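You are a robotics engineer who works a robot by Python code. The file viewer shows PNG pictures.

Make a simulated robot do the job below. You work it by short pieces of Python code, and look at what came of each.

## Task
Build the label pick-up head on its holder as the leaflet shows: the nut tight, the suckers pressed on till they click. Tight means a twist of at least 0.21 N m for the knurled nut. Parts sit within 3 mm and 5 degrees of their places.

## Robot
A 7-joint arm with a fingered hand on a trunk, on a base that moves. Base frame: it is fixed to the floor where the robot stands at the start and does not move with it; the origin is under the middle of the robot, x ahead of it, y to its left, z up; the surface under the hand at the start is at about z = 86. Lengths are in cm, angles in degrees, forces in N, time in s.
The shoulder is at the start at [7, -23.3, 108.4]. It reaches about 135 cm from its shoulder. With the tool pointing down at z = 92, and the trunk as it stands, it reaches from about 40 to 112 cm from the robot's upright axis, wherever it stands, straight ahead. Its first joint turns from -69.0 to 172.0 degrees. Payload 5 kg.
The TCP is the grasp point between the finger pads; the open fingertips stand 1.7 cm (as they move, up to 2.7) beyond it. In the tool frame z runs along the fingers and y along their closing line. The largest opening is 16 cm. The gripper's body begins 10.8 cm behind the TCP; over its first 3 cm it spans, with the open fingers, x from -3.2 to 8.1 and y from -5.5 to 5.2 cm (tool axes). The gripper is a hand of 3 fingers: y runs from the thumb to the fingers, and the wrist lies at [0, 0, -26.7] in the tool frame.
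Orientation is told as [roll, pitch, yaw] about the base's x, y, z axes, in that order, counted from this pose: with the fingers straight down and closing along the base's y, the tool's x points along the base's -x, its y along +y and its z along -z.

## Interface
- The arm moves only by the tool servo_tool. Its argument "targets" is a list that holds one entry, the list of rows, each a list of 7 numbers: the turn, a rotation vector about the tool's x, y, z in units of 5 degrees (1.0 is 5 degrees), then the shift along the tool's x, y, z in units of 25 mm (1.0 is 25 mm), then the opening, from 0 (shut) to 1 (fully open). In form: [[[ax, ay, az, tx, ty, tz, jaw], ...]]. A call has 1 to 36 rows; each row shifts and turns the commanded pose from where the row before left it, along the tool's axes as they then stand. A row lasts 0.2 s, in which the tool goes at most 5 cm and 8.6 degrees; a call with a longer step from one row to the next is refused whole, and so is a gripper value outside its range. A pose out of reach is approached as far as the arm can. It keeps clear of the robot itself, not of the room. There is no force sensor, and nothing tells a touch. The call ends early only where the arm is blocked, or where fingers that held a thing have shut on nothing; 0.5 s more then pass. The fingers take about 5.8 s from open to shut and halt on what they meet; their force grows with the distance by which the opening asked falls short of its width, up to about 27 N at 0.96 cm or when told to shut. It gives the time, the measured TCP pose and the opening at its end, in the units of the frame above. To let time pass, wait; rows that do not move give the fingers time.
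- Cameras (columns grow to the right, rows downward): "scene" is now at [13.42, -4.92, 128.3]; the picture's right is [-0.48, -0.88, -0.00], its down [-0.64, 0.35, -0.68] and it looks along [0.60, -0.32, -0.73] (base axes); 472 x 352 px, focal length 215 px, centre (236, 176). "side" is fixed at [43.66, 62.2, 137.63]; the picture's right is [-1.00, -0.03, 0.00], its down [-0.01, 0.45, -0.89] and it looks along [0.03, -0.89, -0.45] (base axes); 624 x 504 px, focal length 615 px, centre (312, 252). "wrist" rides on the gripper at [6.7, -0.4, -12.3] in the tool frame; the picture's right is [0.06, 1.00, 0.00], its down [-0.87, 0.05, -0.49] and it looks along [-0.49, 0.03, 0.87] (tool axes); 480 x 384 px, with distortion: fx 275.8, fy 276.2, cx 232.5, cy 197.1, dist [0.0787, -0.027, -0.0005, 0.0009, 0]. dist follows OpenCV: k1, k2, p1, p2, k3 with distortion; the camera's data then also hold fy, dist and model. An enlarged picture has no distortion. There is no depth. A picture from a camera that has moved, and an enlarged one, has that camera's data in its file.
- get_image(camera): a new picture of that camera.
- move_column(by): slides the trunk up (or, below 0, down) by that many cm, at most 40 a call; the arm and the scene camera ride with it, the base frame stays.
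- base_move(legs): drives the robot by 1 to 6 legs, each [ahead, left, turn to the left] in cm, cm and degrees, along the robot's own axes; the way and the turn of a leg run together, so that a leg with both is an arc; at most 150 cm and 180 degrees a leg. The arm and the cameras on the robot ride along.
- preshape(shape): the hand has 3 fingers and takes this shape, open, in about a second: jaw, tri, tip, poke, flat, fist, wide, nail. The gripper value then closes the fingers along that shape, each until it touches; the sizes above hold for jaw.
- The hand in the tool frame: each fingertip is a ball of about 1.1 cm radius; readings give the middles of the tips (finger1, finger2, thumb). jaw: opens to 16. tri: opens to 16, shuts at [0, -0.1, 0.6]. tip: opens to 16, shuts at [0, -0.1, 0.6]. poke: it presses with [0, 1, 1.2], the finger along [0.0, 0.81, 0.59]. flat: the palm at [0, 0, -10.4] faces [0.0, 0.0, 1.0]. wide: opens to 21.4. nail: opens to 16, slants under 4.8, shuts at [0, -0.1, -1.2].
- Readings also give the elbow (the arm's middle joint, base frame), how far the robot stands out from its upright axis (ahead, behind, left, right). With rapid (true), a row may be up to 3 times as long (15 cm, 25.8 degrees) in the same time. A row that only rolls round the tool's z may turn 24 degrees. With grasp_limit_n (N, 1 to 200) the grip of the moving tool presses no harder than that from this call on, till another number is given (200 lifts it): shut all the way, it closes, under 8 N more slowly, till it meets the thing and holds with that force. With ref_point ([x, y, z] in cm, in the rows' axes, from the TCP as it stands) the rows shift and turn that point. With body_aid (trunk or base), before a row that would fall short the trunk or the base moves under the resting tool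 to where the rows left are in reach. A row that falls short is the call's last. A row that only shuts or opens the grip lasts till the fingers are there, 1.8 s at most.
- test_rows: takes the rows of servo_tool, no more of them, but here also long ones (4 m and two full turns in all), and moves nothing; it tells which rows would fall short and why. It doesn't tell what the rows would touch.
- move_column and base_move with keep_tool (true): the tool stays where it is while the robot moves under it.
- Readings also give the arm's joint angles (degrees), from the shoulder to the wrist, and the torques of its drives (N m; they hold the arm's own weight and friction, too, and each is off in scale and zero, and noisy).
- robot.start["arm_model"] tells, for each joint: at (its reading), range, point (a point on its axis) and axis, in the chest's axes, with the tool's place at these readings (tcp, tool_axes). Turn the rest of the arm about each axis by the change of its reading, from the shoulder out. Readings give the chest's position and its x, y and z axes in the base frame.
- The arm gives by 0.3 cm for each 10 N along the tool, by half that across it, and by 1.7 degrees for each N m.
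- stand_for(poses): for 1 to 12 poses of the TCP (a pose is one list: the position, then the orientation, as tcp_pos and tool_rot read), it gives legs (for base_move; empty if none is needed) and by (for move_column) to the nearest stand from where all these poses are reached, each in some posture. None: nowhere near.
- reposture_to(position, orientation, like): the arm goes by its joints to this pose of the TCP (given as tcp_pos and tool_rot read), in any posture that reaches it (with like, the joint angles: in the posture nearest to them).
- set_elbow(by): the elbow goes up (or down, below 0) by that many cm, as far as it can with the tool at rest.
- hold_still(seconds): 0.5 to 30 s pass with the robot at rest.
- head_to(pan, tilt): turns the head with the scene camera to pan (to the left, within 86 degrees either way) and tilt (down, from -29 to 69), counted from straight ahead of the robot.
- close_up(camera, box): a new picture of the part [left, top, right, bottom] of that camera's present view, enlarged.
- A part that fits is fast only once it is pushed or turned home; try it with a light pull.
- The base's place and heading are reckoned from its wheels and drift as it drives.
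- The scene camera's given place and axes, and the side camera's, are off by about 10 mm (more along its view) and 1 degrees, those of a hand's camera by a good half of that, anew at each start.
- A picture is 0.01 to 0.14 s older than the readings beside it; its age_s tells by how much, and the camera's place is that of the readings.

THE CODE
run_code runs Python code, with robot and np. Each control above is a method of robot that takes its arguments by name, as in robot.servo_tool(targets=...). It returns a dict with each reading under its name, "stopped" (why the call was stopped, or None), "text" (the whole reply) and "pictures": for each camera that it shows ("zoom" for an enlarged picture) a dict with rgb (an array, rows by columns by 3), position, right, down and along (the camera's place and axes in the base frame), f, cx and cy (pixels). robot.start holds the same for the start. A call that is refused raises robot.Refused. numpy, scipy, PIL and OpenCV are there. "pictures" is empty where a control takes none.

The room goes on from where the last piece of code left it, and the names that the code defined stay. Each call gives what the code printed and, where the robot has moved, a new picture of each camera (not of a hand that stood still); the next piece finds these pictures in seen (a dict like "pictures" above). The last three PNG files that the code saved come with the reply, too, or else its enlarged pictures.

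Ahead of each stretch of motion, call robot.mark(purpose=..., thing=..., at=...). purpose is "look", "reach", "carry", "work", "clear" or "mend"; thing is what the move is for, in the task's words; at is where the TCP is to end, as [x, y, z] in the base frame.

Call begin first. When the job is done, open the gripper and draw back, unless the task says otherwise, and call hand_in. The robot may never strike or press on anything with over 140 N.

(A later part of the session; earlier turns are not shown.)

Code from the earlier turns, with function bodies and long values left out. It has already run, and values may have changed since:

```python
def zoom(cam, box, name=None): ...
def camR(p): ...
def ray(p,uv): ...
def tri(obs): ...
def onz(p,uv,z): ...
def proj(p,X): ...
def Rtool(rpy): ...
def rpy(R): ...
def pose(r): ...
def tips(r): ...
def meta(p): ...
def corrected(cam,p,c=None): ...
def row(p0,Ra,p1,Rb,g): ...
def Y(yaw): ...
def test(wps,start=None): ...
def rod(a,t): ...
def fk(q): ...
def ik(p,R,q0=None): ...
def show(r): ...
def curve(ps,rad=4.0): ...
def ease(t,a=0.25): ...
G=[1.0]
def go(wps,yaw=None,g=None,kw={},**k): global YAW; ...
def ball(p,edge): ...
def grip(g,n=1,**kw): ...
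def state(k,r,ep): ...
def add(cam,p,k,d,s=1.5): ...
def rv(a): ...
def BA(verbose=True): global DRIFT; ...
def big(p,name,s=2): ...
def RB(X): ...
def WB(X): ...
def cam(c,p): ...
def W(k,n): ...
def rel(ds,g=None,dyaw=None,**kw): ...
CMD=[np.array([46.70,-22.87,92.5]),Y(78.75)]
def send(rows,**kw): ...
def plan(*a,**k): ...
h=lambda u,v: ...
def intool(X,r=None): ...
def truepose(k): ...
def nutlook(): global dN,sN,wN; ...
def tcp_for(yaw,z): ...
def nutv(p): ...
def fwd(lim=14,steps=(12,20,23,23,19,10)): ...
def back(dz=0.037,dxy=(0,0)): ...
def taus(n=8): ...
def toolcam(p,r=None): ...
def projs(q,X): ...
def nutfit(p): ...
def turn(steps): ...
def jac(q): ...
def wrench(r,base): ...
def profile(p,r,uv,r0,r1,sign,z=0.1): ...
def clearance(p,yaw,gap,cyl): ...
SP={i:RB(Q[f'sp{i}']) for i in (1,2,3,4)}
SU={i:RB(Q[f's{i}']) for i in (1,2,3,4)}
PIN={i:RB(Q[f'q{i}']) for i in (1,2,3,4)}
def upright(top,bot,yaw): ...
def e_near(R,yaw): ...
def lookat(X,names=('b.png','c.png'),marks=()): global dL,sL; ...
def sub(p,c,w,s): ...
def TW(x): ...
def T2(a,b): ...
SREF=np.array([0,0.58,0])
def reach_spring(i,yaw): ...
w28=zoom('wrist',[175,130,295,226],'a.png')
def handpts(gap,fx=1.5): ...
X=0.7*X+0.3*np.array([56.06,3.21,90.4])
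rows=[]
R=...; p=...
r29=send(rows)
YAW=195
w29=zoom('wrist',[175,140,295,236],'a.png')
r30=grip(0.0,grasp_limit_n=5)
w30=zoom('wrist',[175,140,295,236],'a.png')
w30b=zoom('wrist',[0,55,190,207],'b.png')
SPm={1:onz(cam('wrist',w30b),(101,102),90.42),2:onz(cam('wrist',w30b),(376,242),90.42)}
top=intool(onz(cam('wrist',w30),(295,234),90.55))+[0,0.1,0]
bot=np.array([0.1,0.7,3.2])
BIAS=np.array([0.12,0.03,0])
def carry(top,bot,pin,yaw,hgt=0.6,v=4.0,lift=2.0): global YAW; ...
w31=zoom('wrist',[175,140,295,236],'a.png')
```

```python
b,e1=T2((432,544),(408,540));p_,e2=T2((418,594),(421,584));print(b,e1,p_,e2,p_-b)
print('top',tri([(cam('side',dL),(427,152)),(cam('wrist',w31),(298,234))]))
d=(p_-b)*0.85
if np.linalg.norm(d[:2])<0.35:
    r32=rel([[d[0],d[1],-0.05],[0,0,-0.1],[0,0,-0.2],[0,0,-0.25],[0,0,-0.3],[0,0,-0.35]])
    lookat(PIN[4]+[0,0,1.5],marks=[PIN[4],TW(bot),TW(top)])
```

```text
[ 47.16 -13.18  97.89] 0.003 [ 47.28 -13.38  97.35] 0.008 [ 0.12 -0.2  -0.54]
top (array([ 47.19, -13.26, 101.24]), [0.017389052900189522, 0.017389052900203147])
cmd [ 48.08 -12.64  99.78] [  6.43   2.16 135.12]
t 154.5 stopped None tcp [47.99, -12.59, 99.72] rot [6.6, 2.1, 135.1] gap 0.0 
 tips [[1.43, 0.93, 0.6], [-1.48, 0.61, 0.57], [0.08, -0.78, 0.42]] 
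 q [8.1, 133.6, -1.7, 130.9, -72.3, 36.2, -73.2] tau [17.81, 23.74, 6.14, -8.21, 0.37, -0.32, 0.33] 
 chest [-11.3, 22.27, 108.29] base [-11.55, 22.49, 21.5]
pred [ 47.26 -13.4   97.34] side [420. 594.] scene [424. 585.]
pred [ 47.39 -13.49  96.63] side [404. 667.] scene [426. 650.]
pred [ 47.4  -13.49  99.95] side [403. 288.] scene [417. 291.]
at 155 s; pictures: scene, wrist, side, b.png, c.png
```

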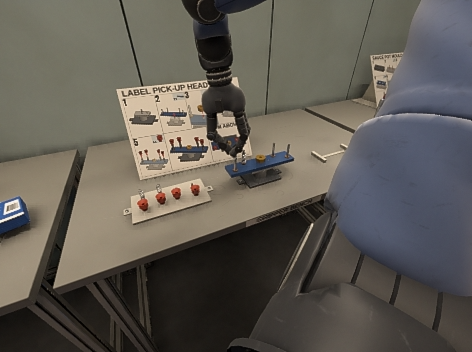

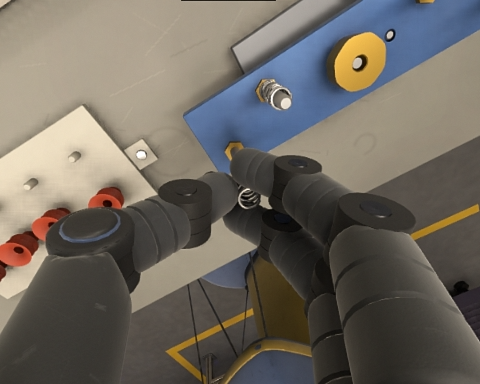

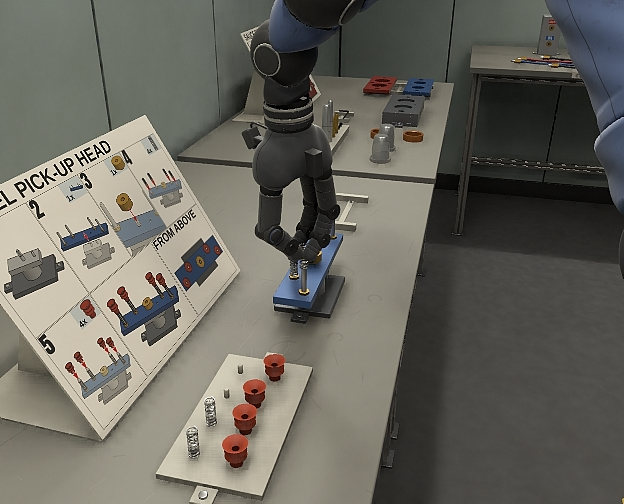

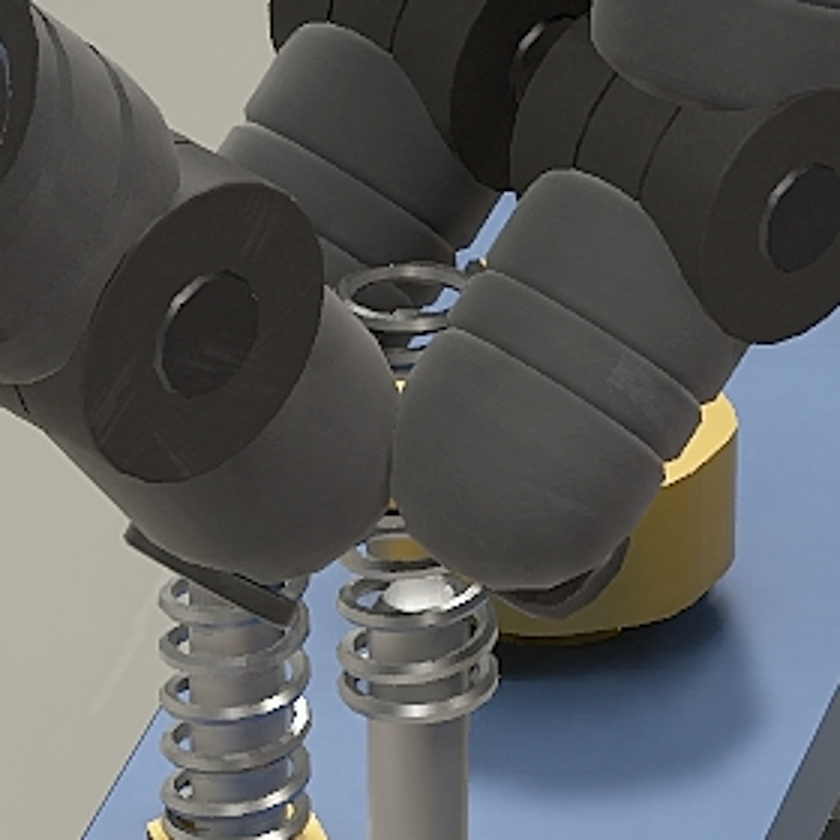

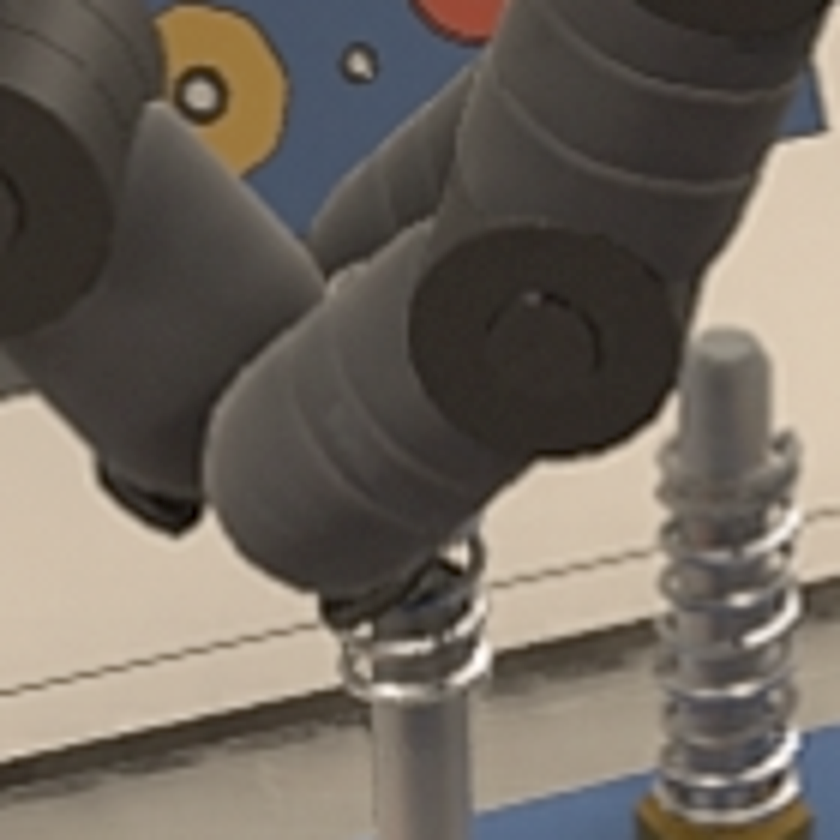

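```python
rel([[0,0,-0.5],[0,0,-0.85],[0,0,-0.9],[0,0,-0.85],[0,0,-0.45],[0,0,-0.2]])
robot.mark(purpose='clear',thing='spring',at=[48.1,-12.6,101])
r=grip(0.15)
lookat(PIN[4]+[0,0,-2],marks=[PIN[4]])
```

```text
cmd [ 48.09 -12.63  96.03] [  6.43   2.16 135.12]
t 156.0 stopped None tcp [48.12, -12.65, 96.13] rot [6.5, 2.1, 135.1] gap 0.0 
 tips [[1.43, 0.93, 0.6], [-1.5, 0.62, 0.48], [-0.02, -0.71, 0.42]] 
 q [6.3, 131.2, -2.8, 132.5, -70.9, 32.1, -71.1] tau [18.08, 23.99, 5.79, -7.92, 0.24, -0.26, 0.3] 
 chest [-11.3, 22.27, 108.29] base [-11.55, 22.49, 21.5]
cmd [ 48.09 -12.63  96.03] [  6.43   2.16 135.12]
t 157.0 stopped None tcp [48.13, -12.66, 96.12] rot [6.5, 2.1, 135.1] gap 2.55 
 tips [[1.45, 2.44, 0.68], [-1.54, 2.38, 0.58], [0.01, -2.35, 0.53]] 
 q [6.3, 131.2, -2.8, 132.5, -70.9, 32.1, -71.1] tau [17.52, 23.74, 5.45, -8.35, 0.28, -0.36, 0.44] 
 chest [-11.3, 22.27, 108.29] base [-11.55, 22.49, 21.5]
pred [ 47.26 -13.4   97.34] side [420. 198.] scene [417. 212.]
at 157 s; pictures: scene, wrist, side, b.png, c.png
```

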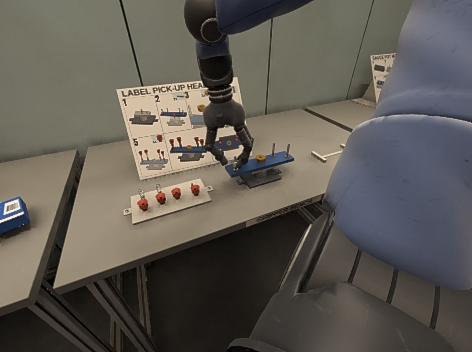

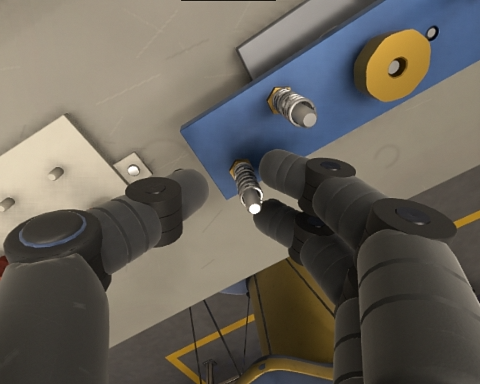

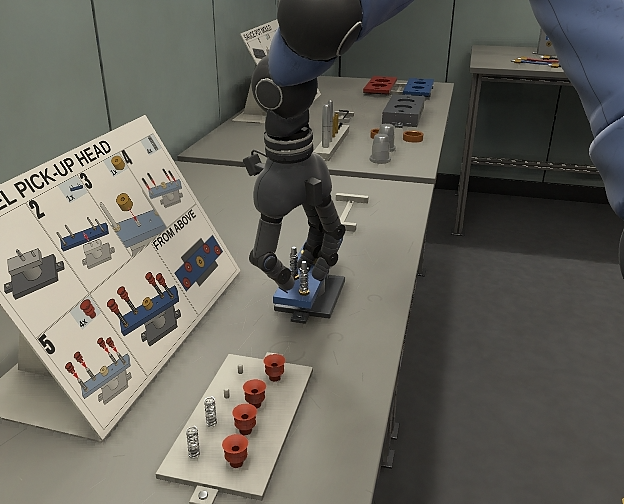

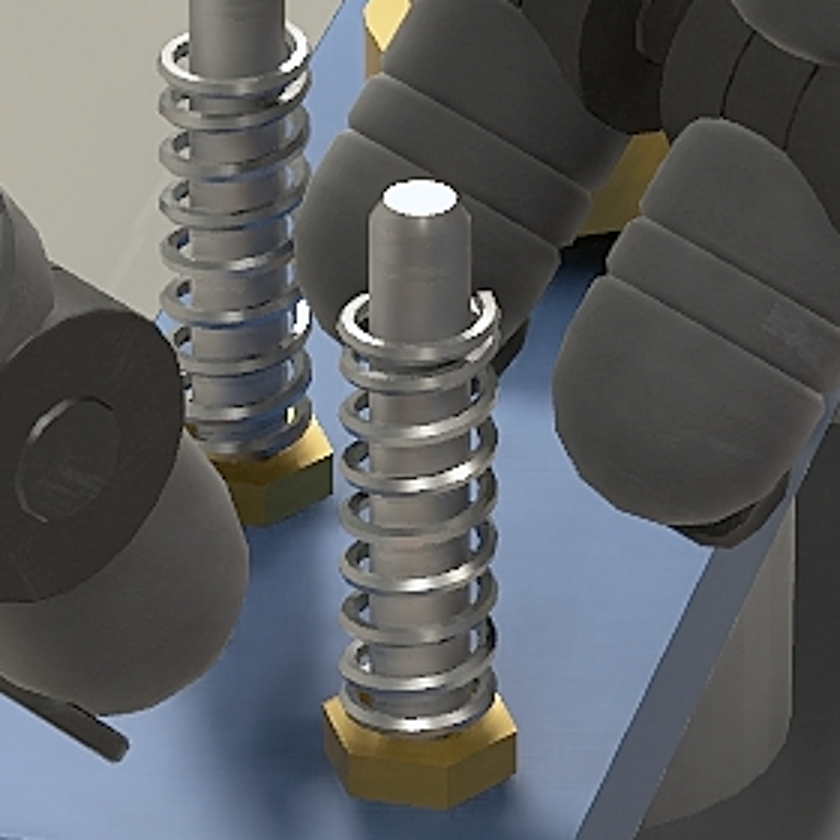

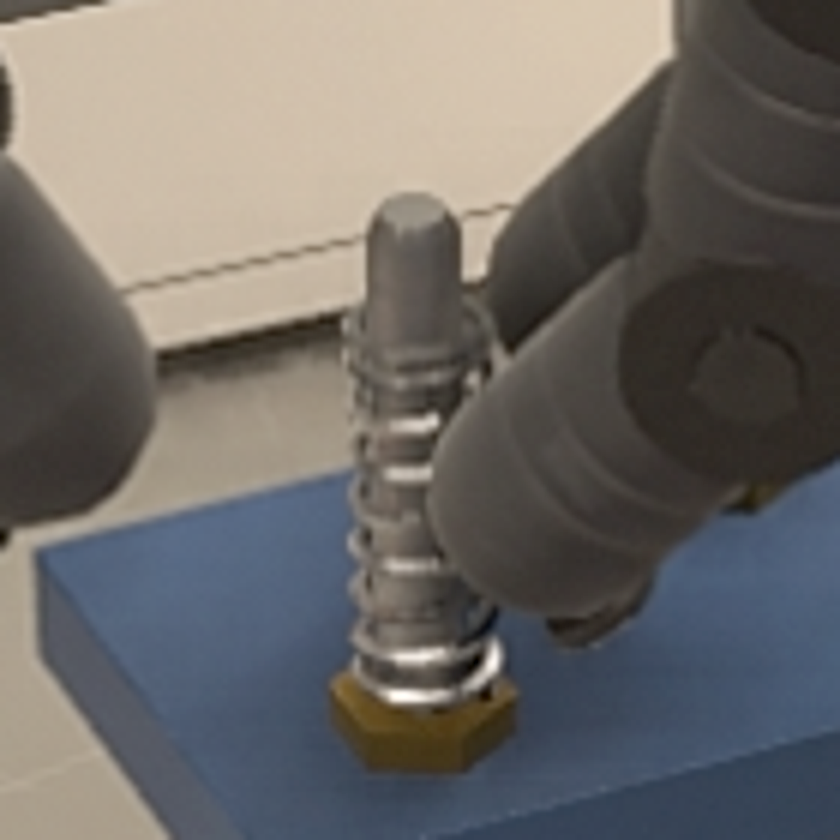

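```python
SREF=np.array([0.05,0.65,0])
def reach(t,yaw,g,zup=102.5,above=4.5,v=3.5,gspan=(0.3,1)):
    global YAW
    p=CMD[0];t=np.array(t,float);u=np.r_[(t-p)[:2],0];L=np.linalg.norm(u);u/=L
    rows=plan([[p[0],p[1],zup],np.r_[(t-u*2)[:2],zup-2.5],t+[0,0,above],t+[0,0,2.0]],yaw,g,turn=(0.25,0.95),gspan=gspan,v=v)
    R=Y(yaw);p=t+[0,0,2.0]
    for d in (0.6,0.6,0.5,0.3): rows.append(row(p,R,p-[0,0,d],R,g));p=p-[0,0,d]
    tt=robot.test_rows(targets=[rows])
    if 'would fall short' in tt: print(tt['text']);return
    r=send(rows);YAW=yaw;G[0]=g;print(len(rows));show(r);return r
X=np.array([57.18,8.0,90.4]);t=X-Y(195)@SREF
robot.mark(purpose='reach',thing='spring',at=[float(a) for a in t])
r33=reach(t,195,0.125)
w33=zoom('wrist',[175,140,295,236],'a.png');print(proj(cam('wrist',w33),X),intool(X))
```

```text
cmd [56.96  8.61 90.4 ] [   0.    0. -165.]
17
t 160.7 stopped None tcp [56.82, 8.62, 90.45] rot [0.0, -0.2, -165.0] gap 2.08 
 tips [[1.5, 2.07, 0.71], [-1.5, 2.0, 0.63], [0.01, -2.19, 0.49]] 
 q [-25.0, 134.1, 26.2, 126.7, -60.1, 26.6, -110.1] tau [41.09, 16.86, 6.88, -6.1, 0.68, -0.34, 0.33] 
 chest [-11.22, 22.38, 108.3] base [-11.55, 22.49, 21.5]
[276.04 229.13] [0.19 0.69 0.05]
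at 161 s; pictures: scene, wrist, side, a.png
```

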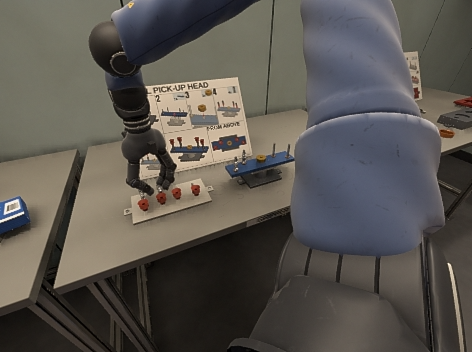

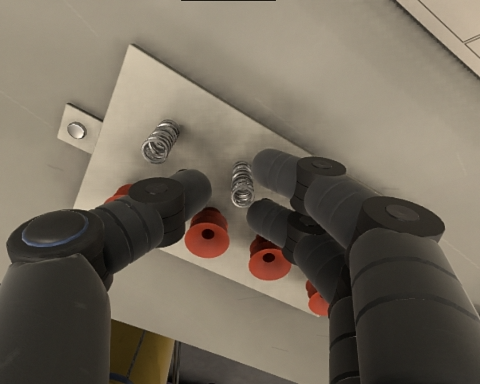

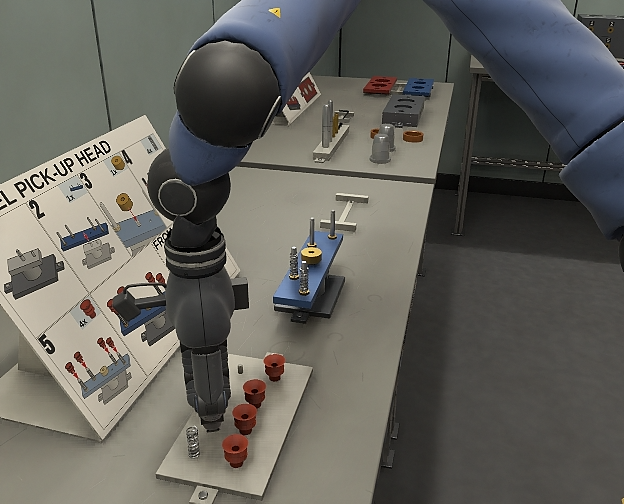

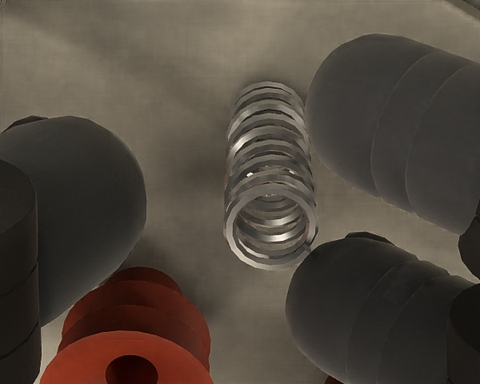

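```python
r34=send([[0,0,0,0.03/2.5,0.2/2.5,0,G[0]],[0,0,0,0,0,0,0.0]],grasp_limit_n=5);G[0]=0.0;show(r34)
w34=zoom('wrist',[175,140,295,236],'a.png')
w34b=zoom('wrist',[50,90,200,210],'b.png')
```

```text
cmd [57.04  8.43 90.4 ] [   0.    0. -165.]
t 162.4 stopped None tcp [56.98, 8.42, 90.52] rot [0.0, -0.2, -165.0] gap 0.0 
 tips [[1.46, 0.72, 0.63], [-1.5, 0.97, 0.62], [-0.02, -1.04, 0.38]] 
 q [-24.9, 133.9, 26.0, 126.7, -60.2, 26.6, -110.4] tau [39.8, 17.03, 6.91, -6.82, 0.48, -0.27, 0.42] 
 chest [-11.23, 22.38, 108.3] base [-11.55, 22.49, 21.5]
at 162 s; pictures: scene, wrist, side, a.png, b.png
```

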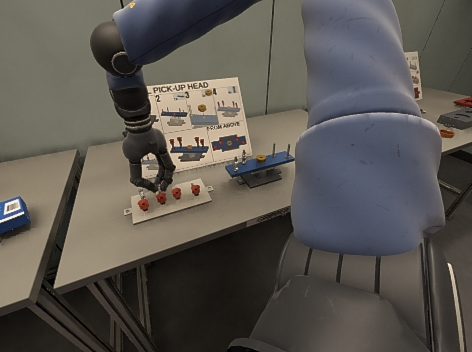

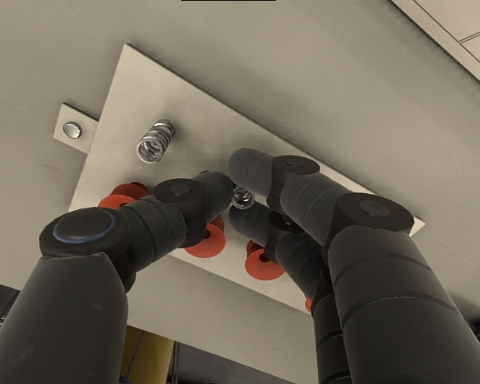

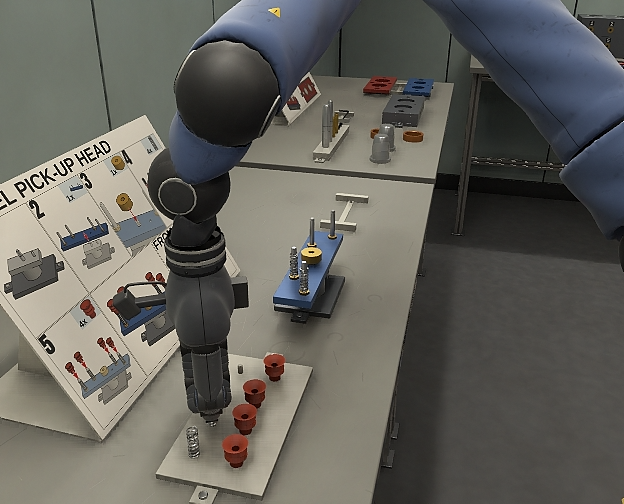

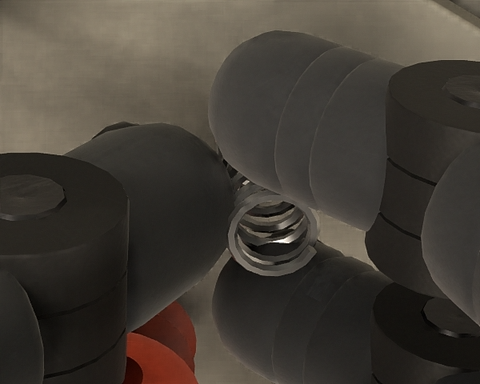

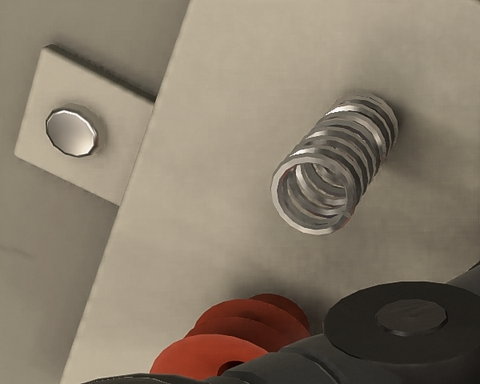

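```python
SPm[1]=(SPm[1]+onz(cam('wrist',w34b),(314,193),90.42))/2;print(SPm[1])
top,bot=np.array([0.05,0.62,-0.1]),np.array([0.05,0.38,3.2])
robot.mark(purpose='carry',thing='spring',at=[47.4,-28.8,96.0])
r35=carry(top,bot,2,68,hgt=0.6)
lookat(PIN[2]+[0,0,1.5],marks=[PIN[2],TW(bot),TW(top)])
w35=zoom('wrist',[175,140,295,236],'a.png')
```

```text
[58.19 12.85 90.42]
cmd [ 47.49 -28.77 101.1 ] [ 4.16  0.   68.  ]
27
t 168.3 stopped None tcp [47.27, -28.69, 101.05] rot [4.0, 0.1, 68.2] gap 0.0 
 tips [[1.5, 0.48, 0.57], [-1.52, 0.69, 0.61], [0.03, -0.72, 0.42]] 
 q [22.1, 136.4, -27.7, 119.5, -70.8, 40.0, -32.3] tau [6.99, 26.32, 6.82, -8.41, 0.34, -0.08, 0.45] 
 chest [-11.39, 22.19, 108.36] base [-11.55, 22.49, 21.5]
pred [ 46.79 -28.62  97.34] side [419. 574.] scene [408. 573.]
pred [ 46.69 -28.52  97.88] side [429. 523.] scene [413. 524.]
pred [ 46.68 -28.51 101.19] side [432. 180.] scene [445. 181.]
at 168 s; pictures: scene, wrist, side, b.png, c.png, a.png
```

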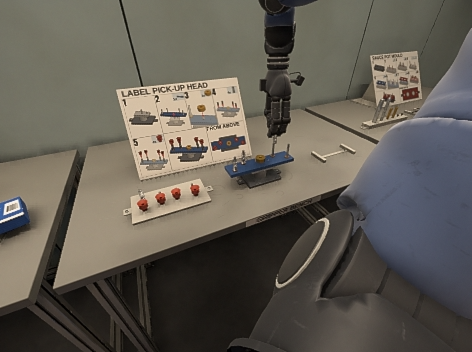

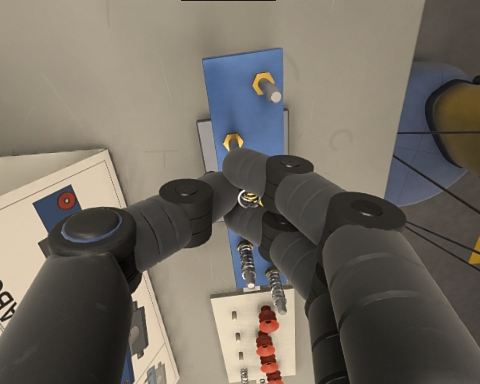

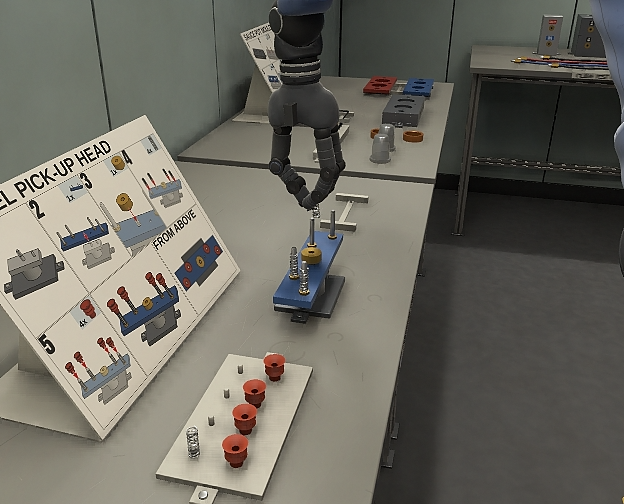

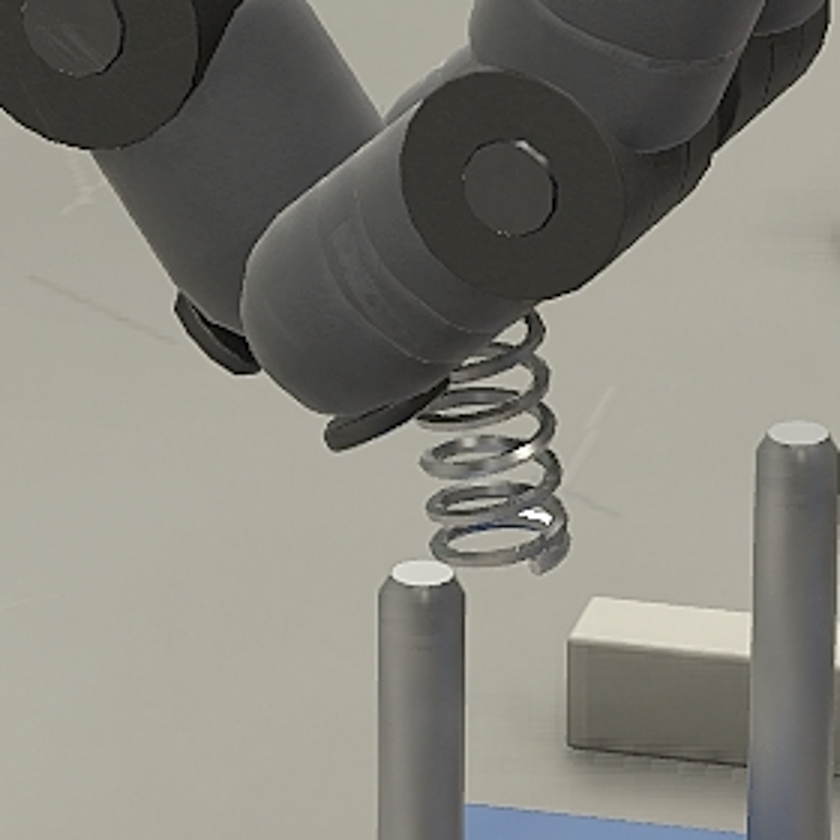

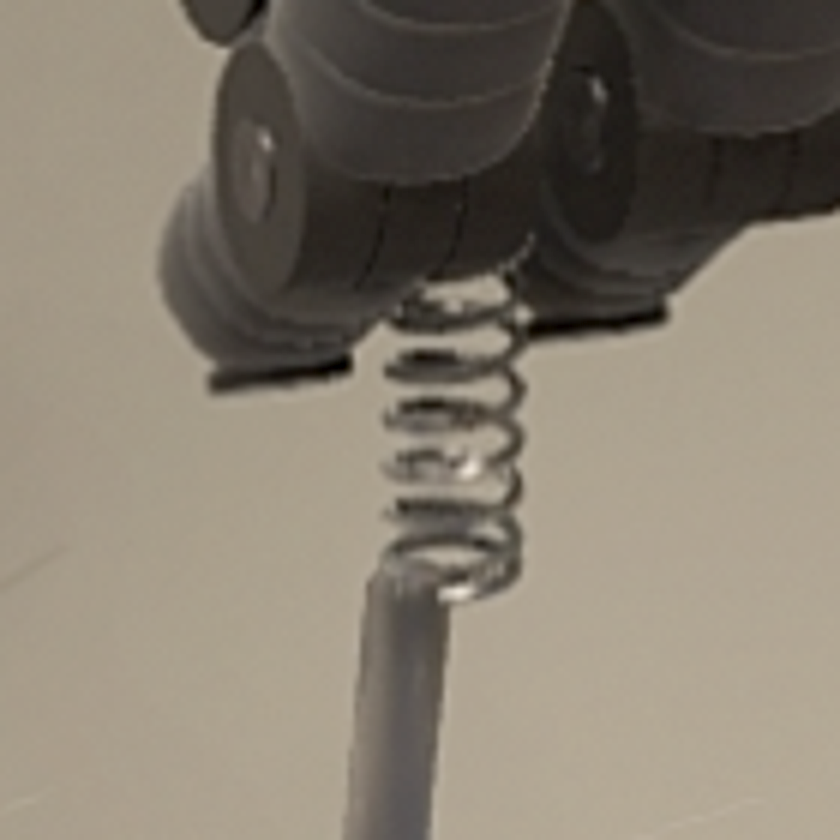

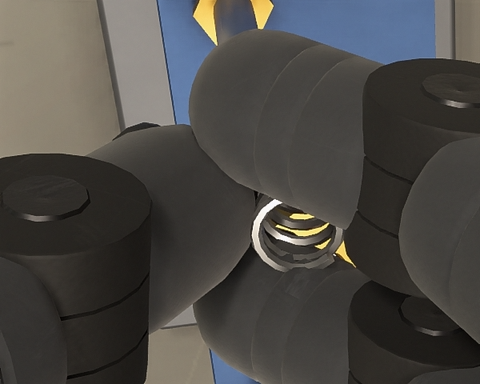

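```python
b,e1=T2((500,541),(453,562));p_,e2=T2((422,572),(409,575));m,e3=T2((481,398),(456,418));print(b,e1,p_,e2,m,e3)
bot=intool(b);print('bot',bot,'mid',intool(m))
o,d=ray(toolcam(w35),(298,232))
for z in (-0.3,-0.1,0.1): t_=o+d*(z-o[2])/d[2];print(t_,np.linalg.norm(t_-bot),proj(cam('side',dL),TW(t_)),proj(cam('scene',sL),TW(t_)))
a=(intool(m)-bot);print(bot+a/np.linalg.norm(a)*3.32)
```

```text
[ 46.05 -28.4   97.78] 0.014 [ 46.75 -28.6   97.35] 0.014 [ 46.23 -28.46  99.13] 0.008
bot [0.18 1.01 3.35] mid [0.17 0.91 1.99]
[ 0.15  0.85 -0.3 ] 3.6486145206001424 [459.54 157.59] [466.7  166.24]
[ 0.03  0.87 -0.1 ] 3.451115254196817 [457.53 183.52] [453.68 190.61]
[-0.09  0.89  0.1 ] 3.2582027197970493 [455.51 209.46] [440.67 214.93]
[0.15 0.78 0.03]
at 168 s; pictures: none, as the robot has not moved
```

```python
top=bot-np.array([0.08,0.21,3.33])
R=upright(top,bot,68);e=e_near(R,68);t=p_+[0.1,0,0.45]-R@bot
r36=go([t],e[2],None,rp=e[:2],v=0.3,w=3)
lookat(PIN[2]+[0,0,1.5],marks=[PIN[2],TW(bot),TW(top)])
w36=zoom('wrist',[175,140,295,236],'a.png')
```

```text
cmd [ 47.63 -28.8  101.2 ] [-3.61 -1.37 68.04]
4 rows
t 169.4 stopped None tcp [47.39, -28.79, 101.2] rot [-3.6, -1.5, 68.0] gap 0.0 
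 tips [[1.5, 0.48, 0.57], [-1.52, 0.69, 0.61], [0.03, -0.72, 0.42]] 
 q [28.7, 136.4, -29.8, 123.7, -67.9, 33.8, -28.6] tau [2.01, 24.24, 7.17, -9.45, 0.83, -0.25, 0.3] 
 chest [-11.38, 22.04, 108.32] base [-11.55, 22.49, 21.5]
pred [ 46.79 -28.62  97.34] side [419. 574.] scene [410. 574.]
pred [ 46.62 -28.58  97.79] side [437. 529.] scene [425. 535.]
pred [ 46.62 -28.58 101.13] side [440. 183.] scene [457. 189.]
at 169 s; pictures: scene, wrist, side, b.png, c.png, a.png
```

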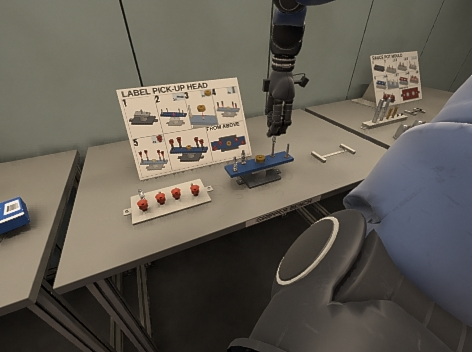

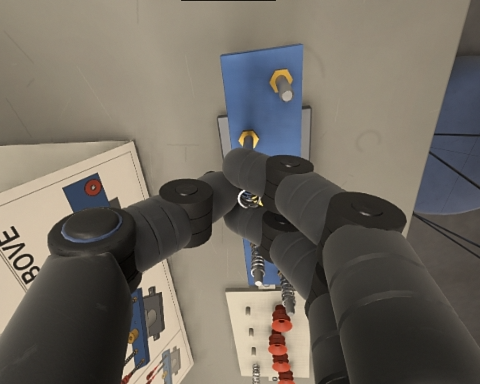

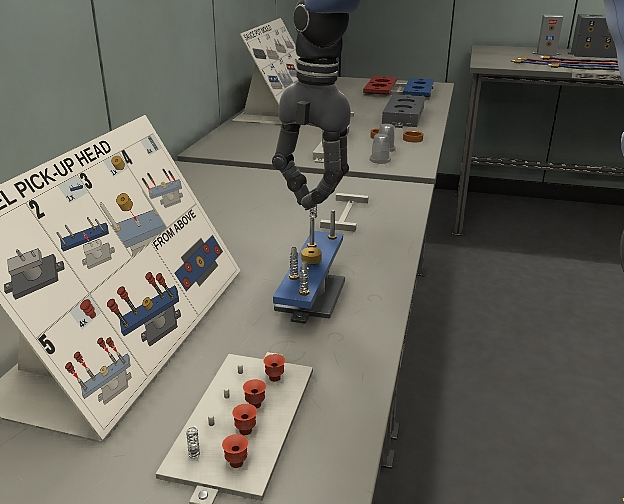

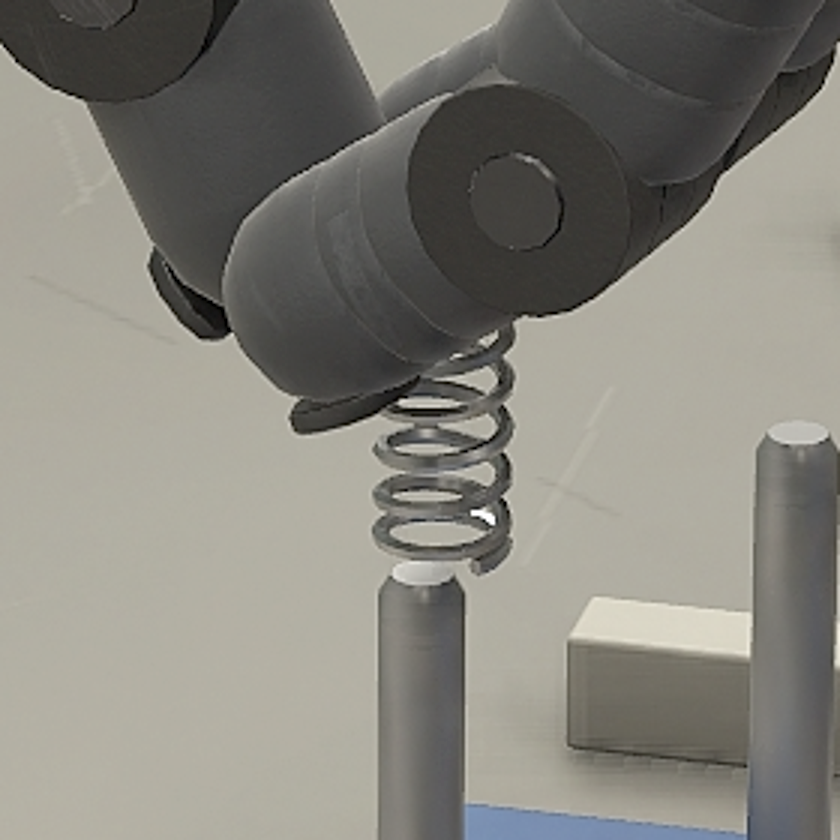

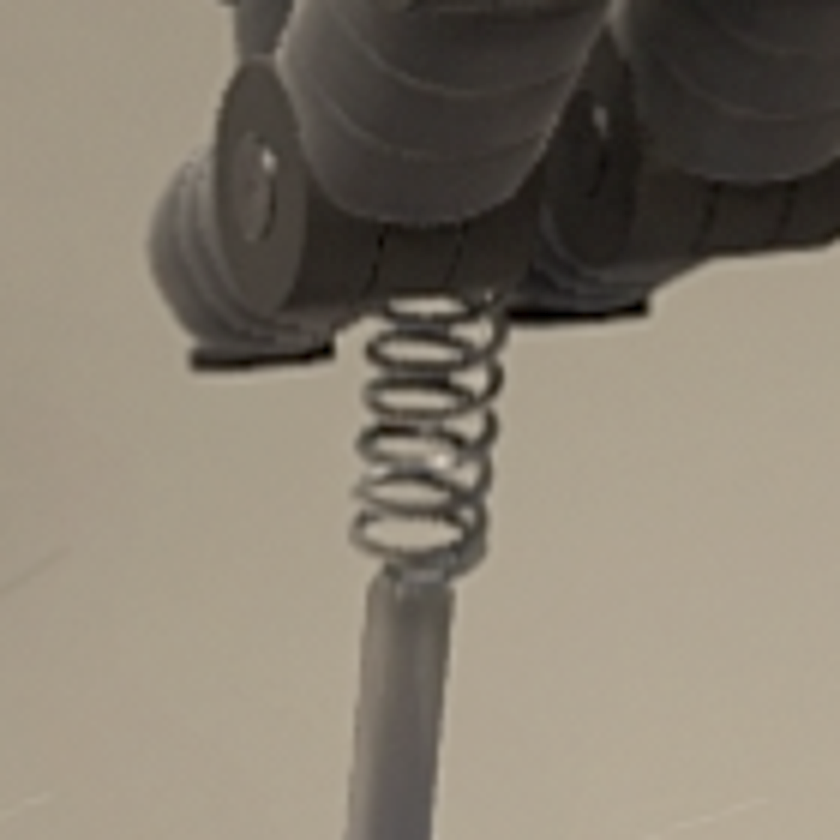

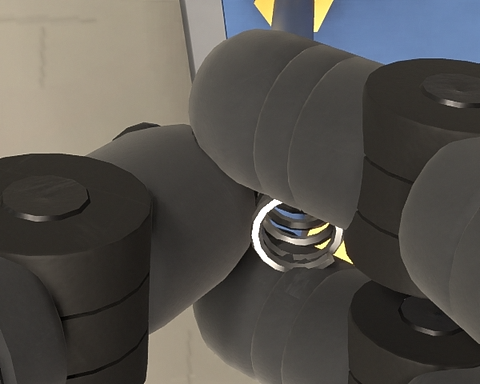

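```python
b,e1=T2((443,538),(420,543));p_,e2=T2((422,572),(412,576));print(b,e1,p_,e2,p_-b)
d=(p_-b)*[0.65,0.8,0]
r37=rel([[d[0],d[1],-0.03],[0,0,-0.07],[0,0,-0.2],[0,0,-0.25],[0,0,-0.3],[0,0,-0.35]])
lookat(PIN[2]+[0,0,1.5],marks=[PIN[2],TW(bot),TW(top)])
```

```text
[ 46.57 -28.47  97.76] 0.008 [ 46.75 -28.61  97.34] 0.013 [ 0.19 -0.13 -0.42]
cmd [ 47.75 -28.91 100.  ] [-3.61 -1.37 68.04]
t 170.8 stopped None tcp [47.52, -28.85, 100.21] rot [-3.6, -1.5, 68.0] gap 0.0 
 tips [[1.5, 0.48, 0.57], [-1.52, 0.69, 0.61], [0.03, -0.72, 0.42]] 
 q [28.7, 135.6, -30.5, 123.9, -67.5, 32.7, -28.3] tau [1.94, 24.26, 7.3, -8.4, 0.76, -0.35, 0.39] 
 chest [-11.34, 22.04, 108.31] base [-11.55, 22.49, 21.5]
pred [ 46.79 -28.62  97.34] side [419. 574.] scene [406. 572.]
pred [ 46.75 -28.64  96.8 ] side [422. 627.] scene [405. 626.]
pred [ 46.75 -28.64 100.14] side [425. 284.] scene [438. 285.]
at 171 s; pictures: scene, wrist, side, b.png, c.png
```

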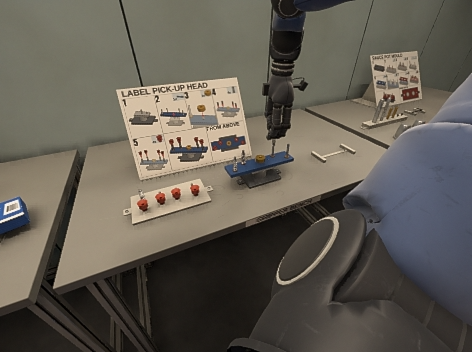

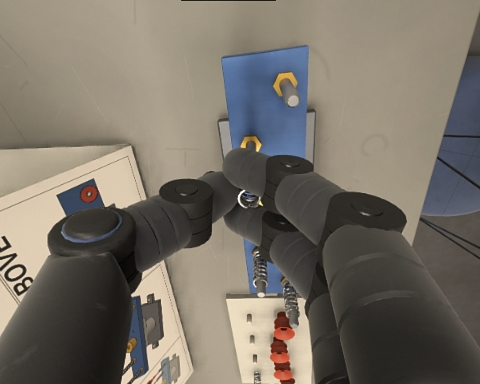

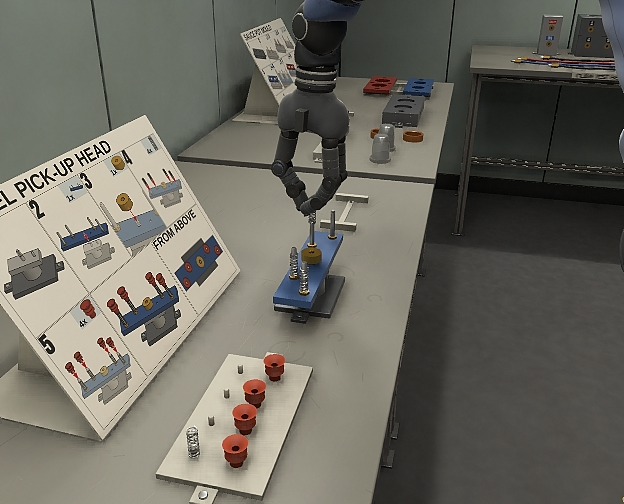

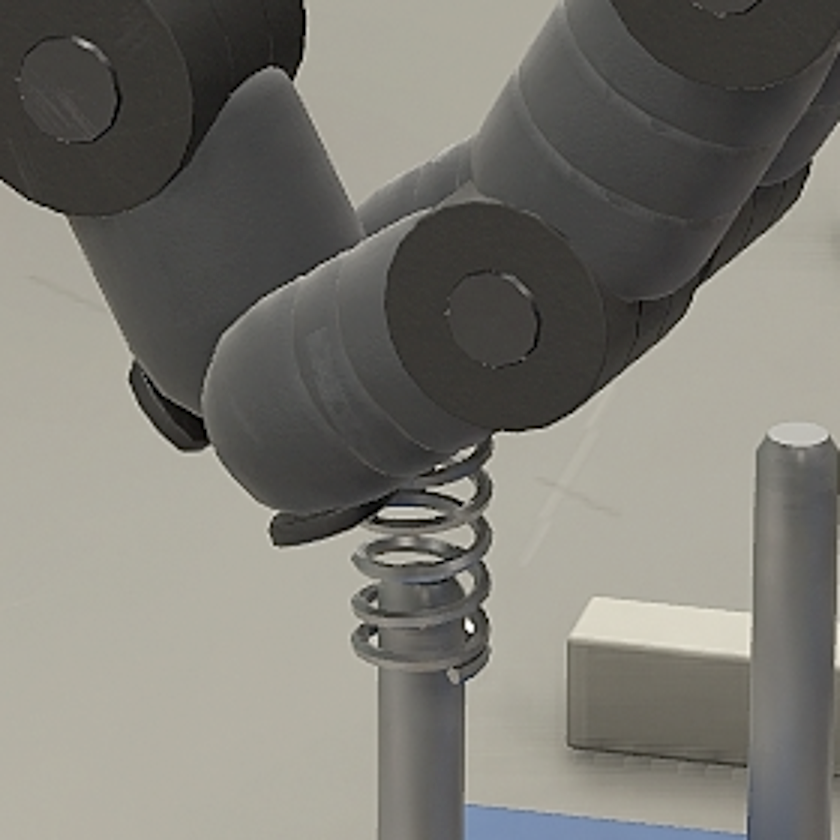

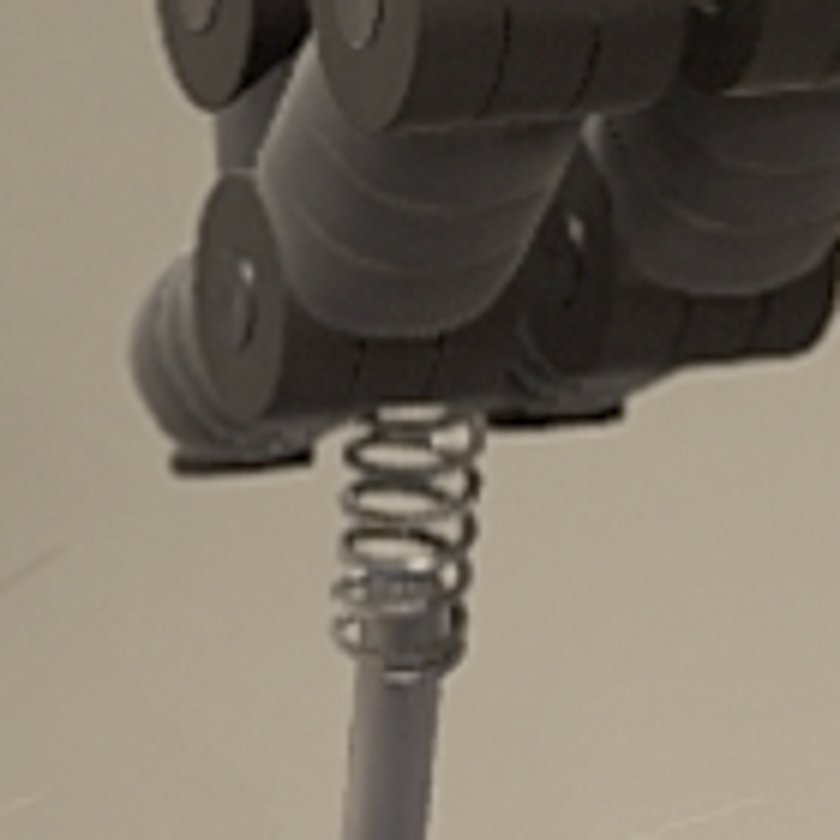

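```python
rel([[-0.04,0.02,-0.5],[-0.03,0,-0.85],[0,0,-0.9],[0,0,-0.85],[0,0,-0.45],[0,0,-0.2]])
robot.mark(purpose='clear',thing='spring',at=[47.7,-28.9,101])
r=grip(0.15)
lookat(PIN[2]+[0,0,-2],marks=[PIN[2]])
```

```text
cmd [ 47.67 -28.9   96.25] [-3.61 -1.37 68.04]
t 172.4 stopped None tcp [47.55, -29.05, 96.32] rot [-3.6, -1.5, 68.0] gap 0.0 
 tips [[1.5, 0.48, 0.57], [-1.52, 0.69, 0.61], [0.03, -0.72, 0.42]] 
 q [29.4, 133.3, -33.4, 125.6, -66.2, 28.8, -27.1] tau [2.24, 24.54, 6.88, -7.22, 0.68, -0.27, 0.42] 
 chest [-11.33, 22.04, 108.31] base [-11.55, 22.49, 21.5]
cmd [ 47.67 -28.9   96.25] [-3.61 -1.37 68.04]
t 173.6 stopped None tcp [47.52, -29.06, 96.33] rot [-3.6, -1.5, 68.0] gap 2.34 
 tips [[1.5, 2.31, 0.52], [-1.51, 2.3, 0.59], [0.0, -2.43, 0.5]] 
 q [29.4, 133.3, -33.4, 125.6, -66.2, 28.8, -27.2] tau [2.38, 24.51, 7.28, -7.91, 0.83, -0.36, 0.41] 
 chest [-11.34, 22.04, 108.31] base [-11.55, 22.49, 21.5]
pred [ 46.79 -28.62  97.34] side [422. 220.] scene [441. 228.]
at 174 s; pictures: scene, wrist, side, b.png, c.png
```

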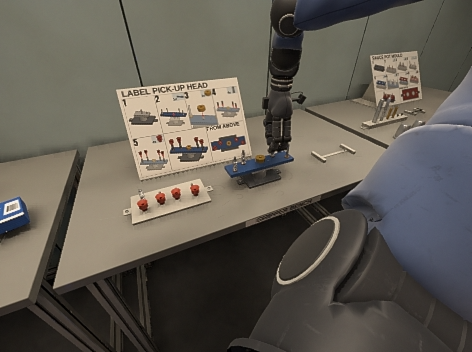

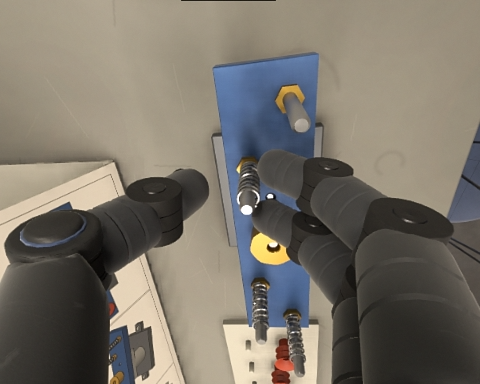

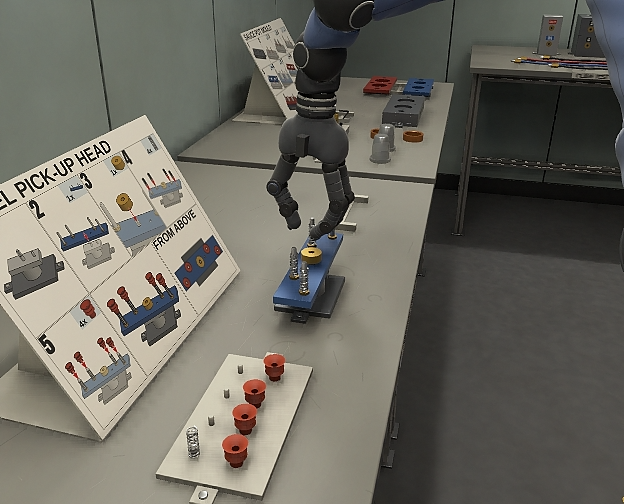

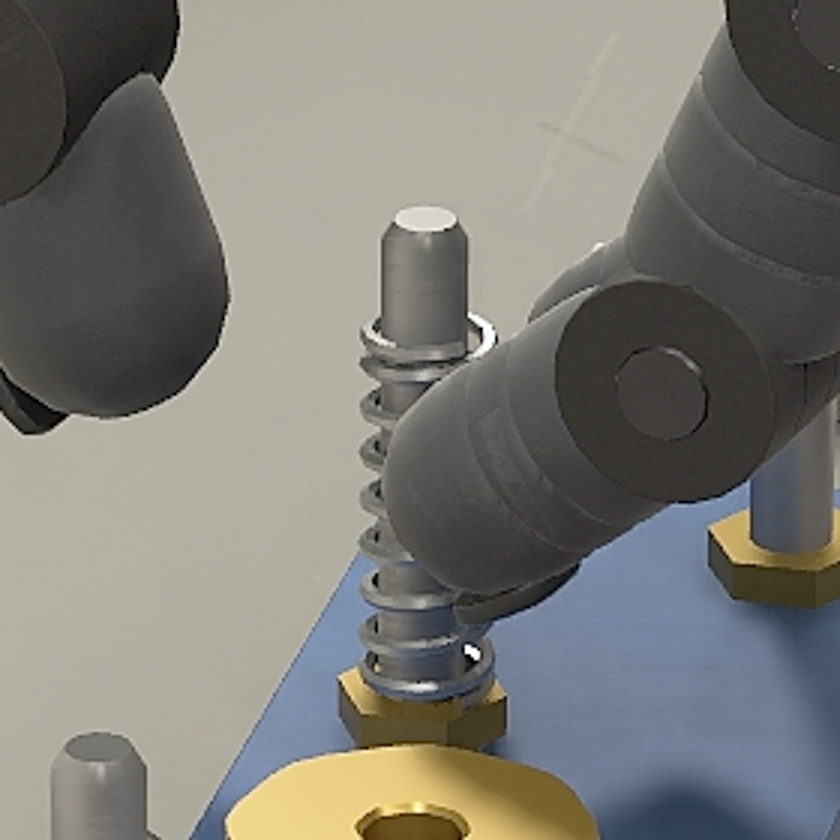

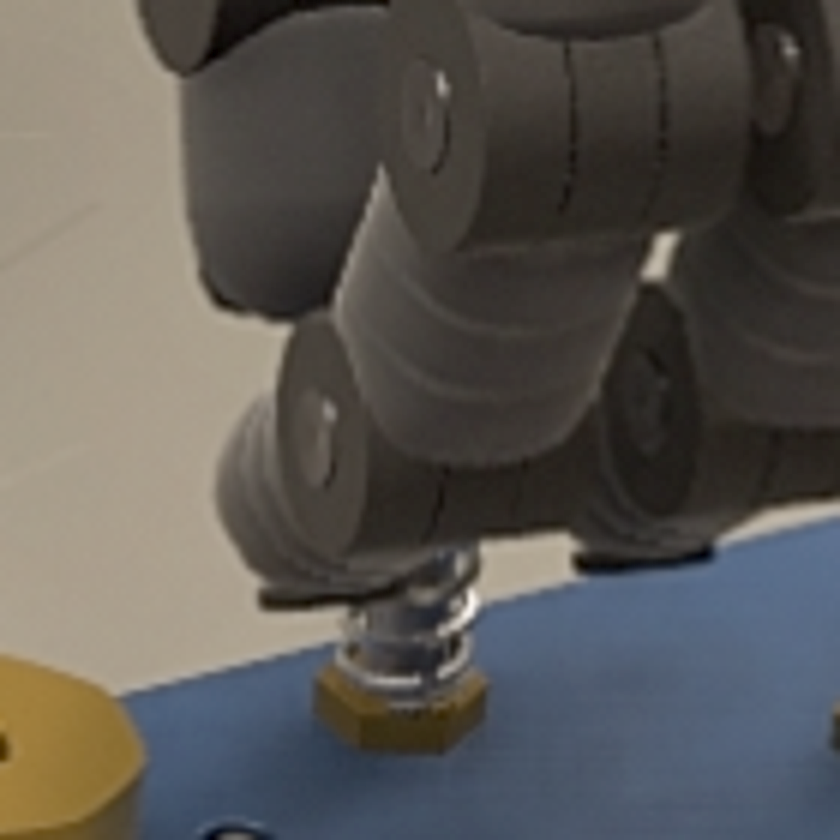

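```python
SREF=np.array([0.12,0.42,0])
X=np.array([58.18,12.87,90.4]);t=X-Y(140)@SREF+[0.1,0,-0.03]
robot.mark(purpose='reach',thing='spring',at=[float(a) for a in t])
r38=reach(t,140,0.125,zup=103,v=4.5)
w38=zoom('wrist',[175,140,295,236],'a.png');print(proj(cam('wrist',w38),X),intool(X))
```

```text
cmd [58.46 13.27 90.37] [  0.   0. 140.]
21
t 178.0 stopped None tcp [58.37, 13.41, 90.45] rot [-0.1, -0.1, 139.9] gap 2.08 
 tips [[1.53, 2.02, 0.69], [-1.46, 2.0, 0.54], [0.03, -2.2, 0.59]] 
 q [-30.1, 137.0, 31.6, 124.1, -59.5, 27.0, -52.0] tau [44.42, 14.7, 7.64, -6.85, 0.7, -0.26, 0.38] 
 chest [-11.12, 22.43, 108.13] base [-11.55, 22.49, 21.5]
[268.11 221.33] [0.2  0.54 0.05]
at 178 s; pictures: scene, wrist, side, a.png
```

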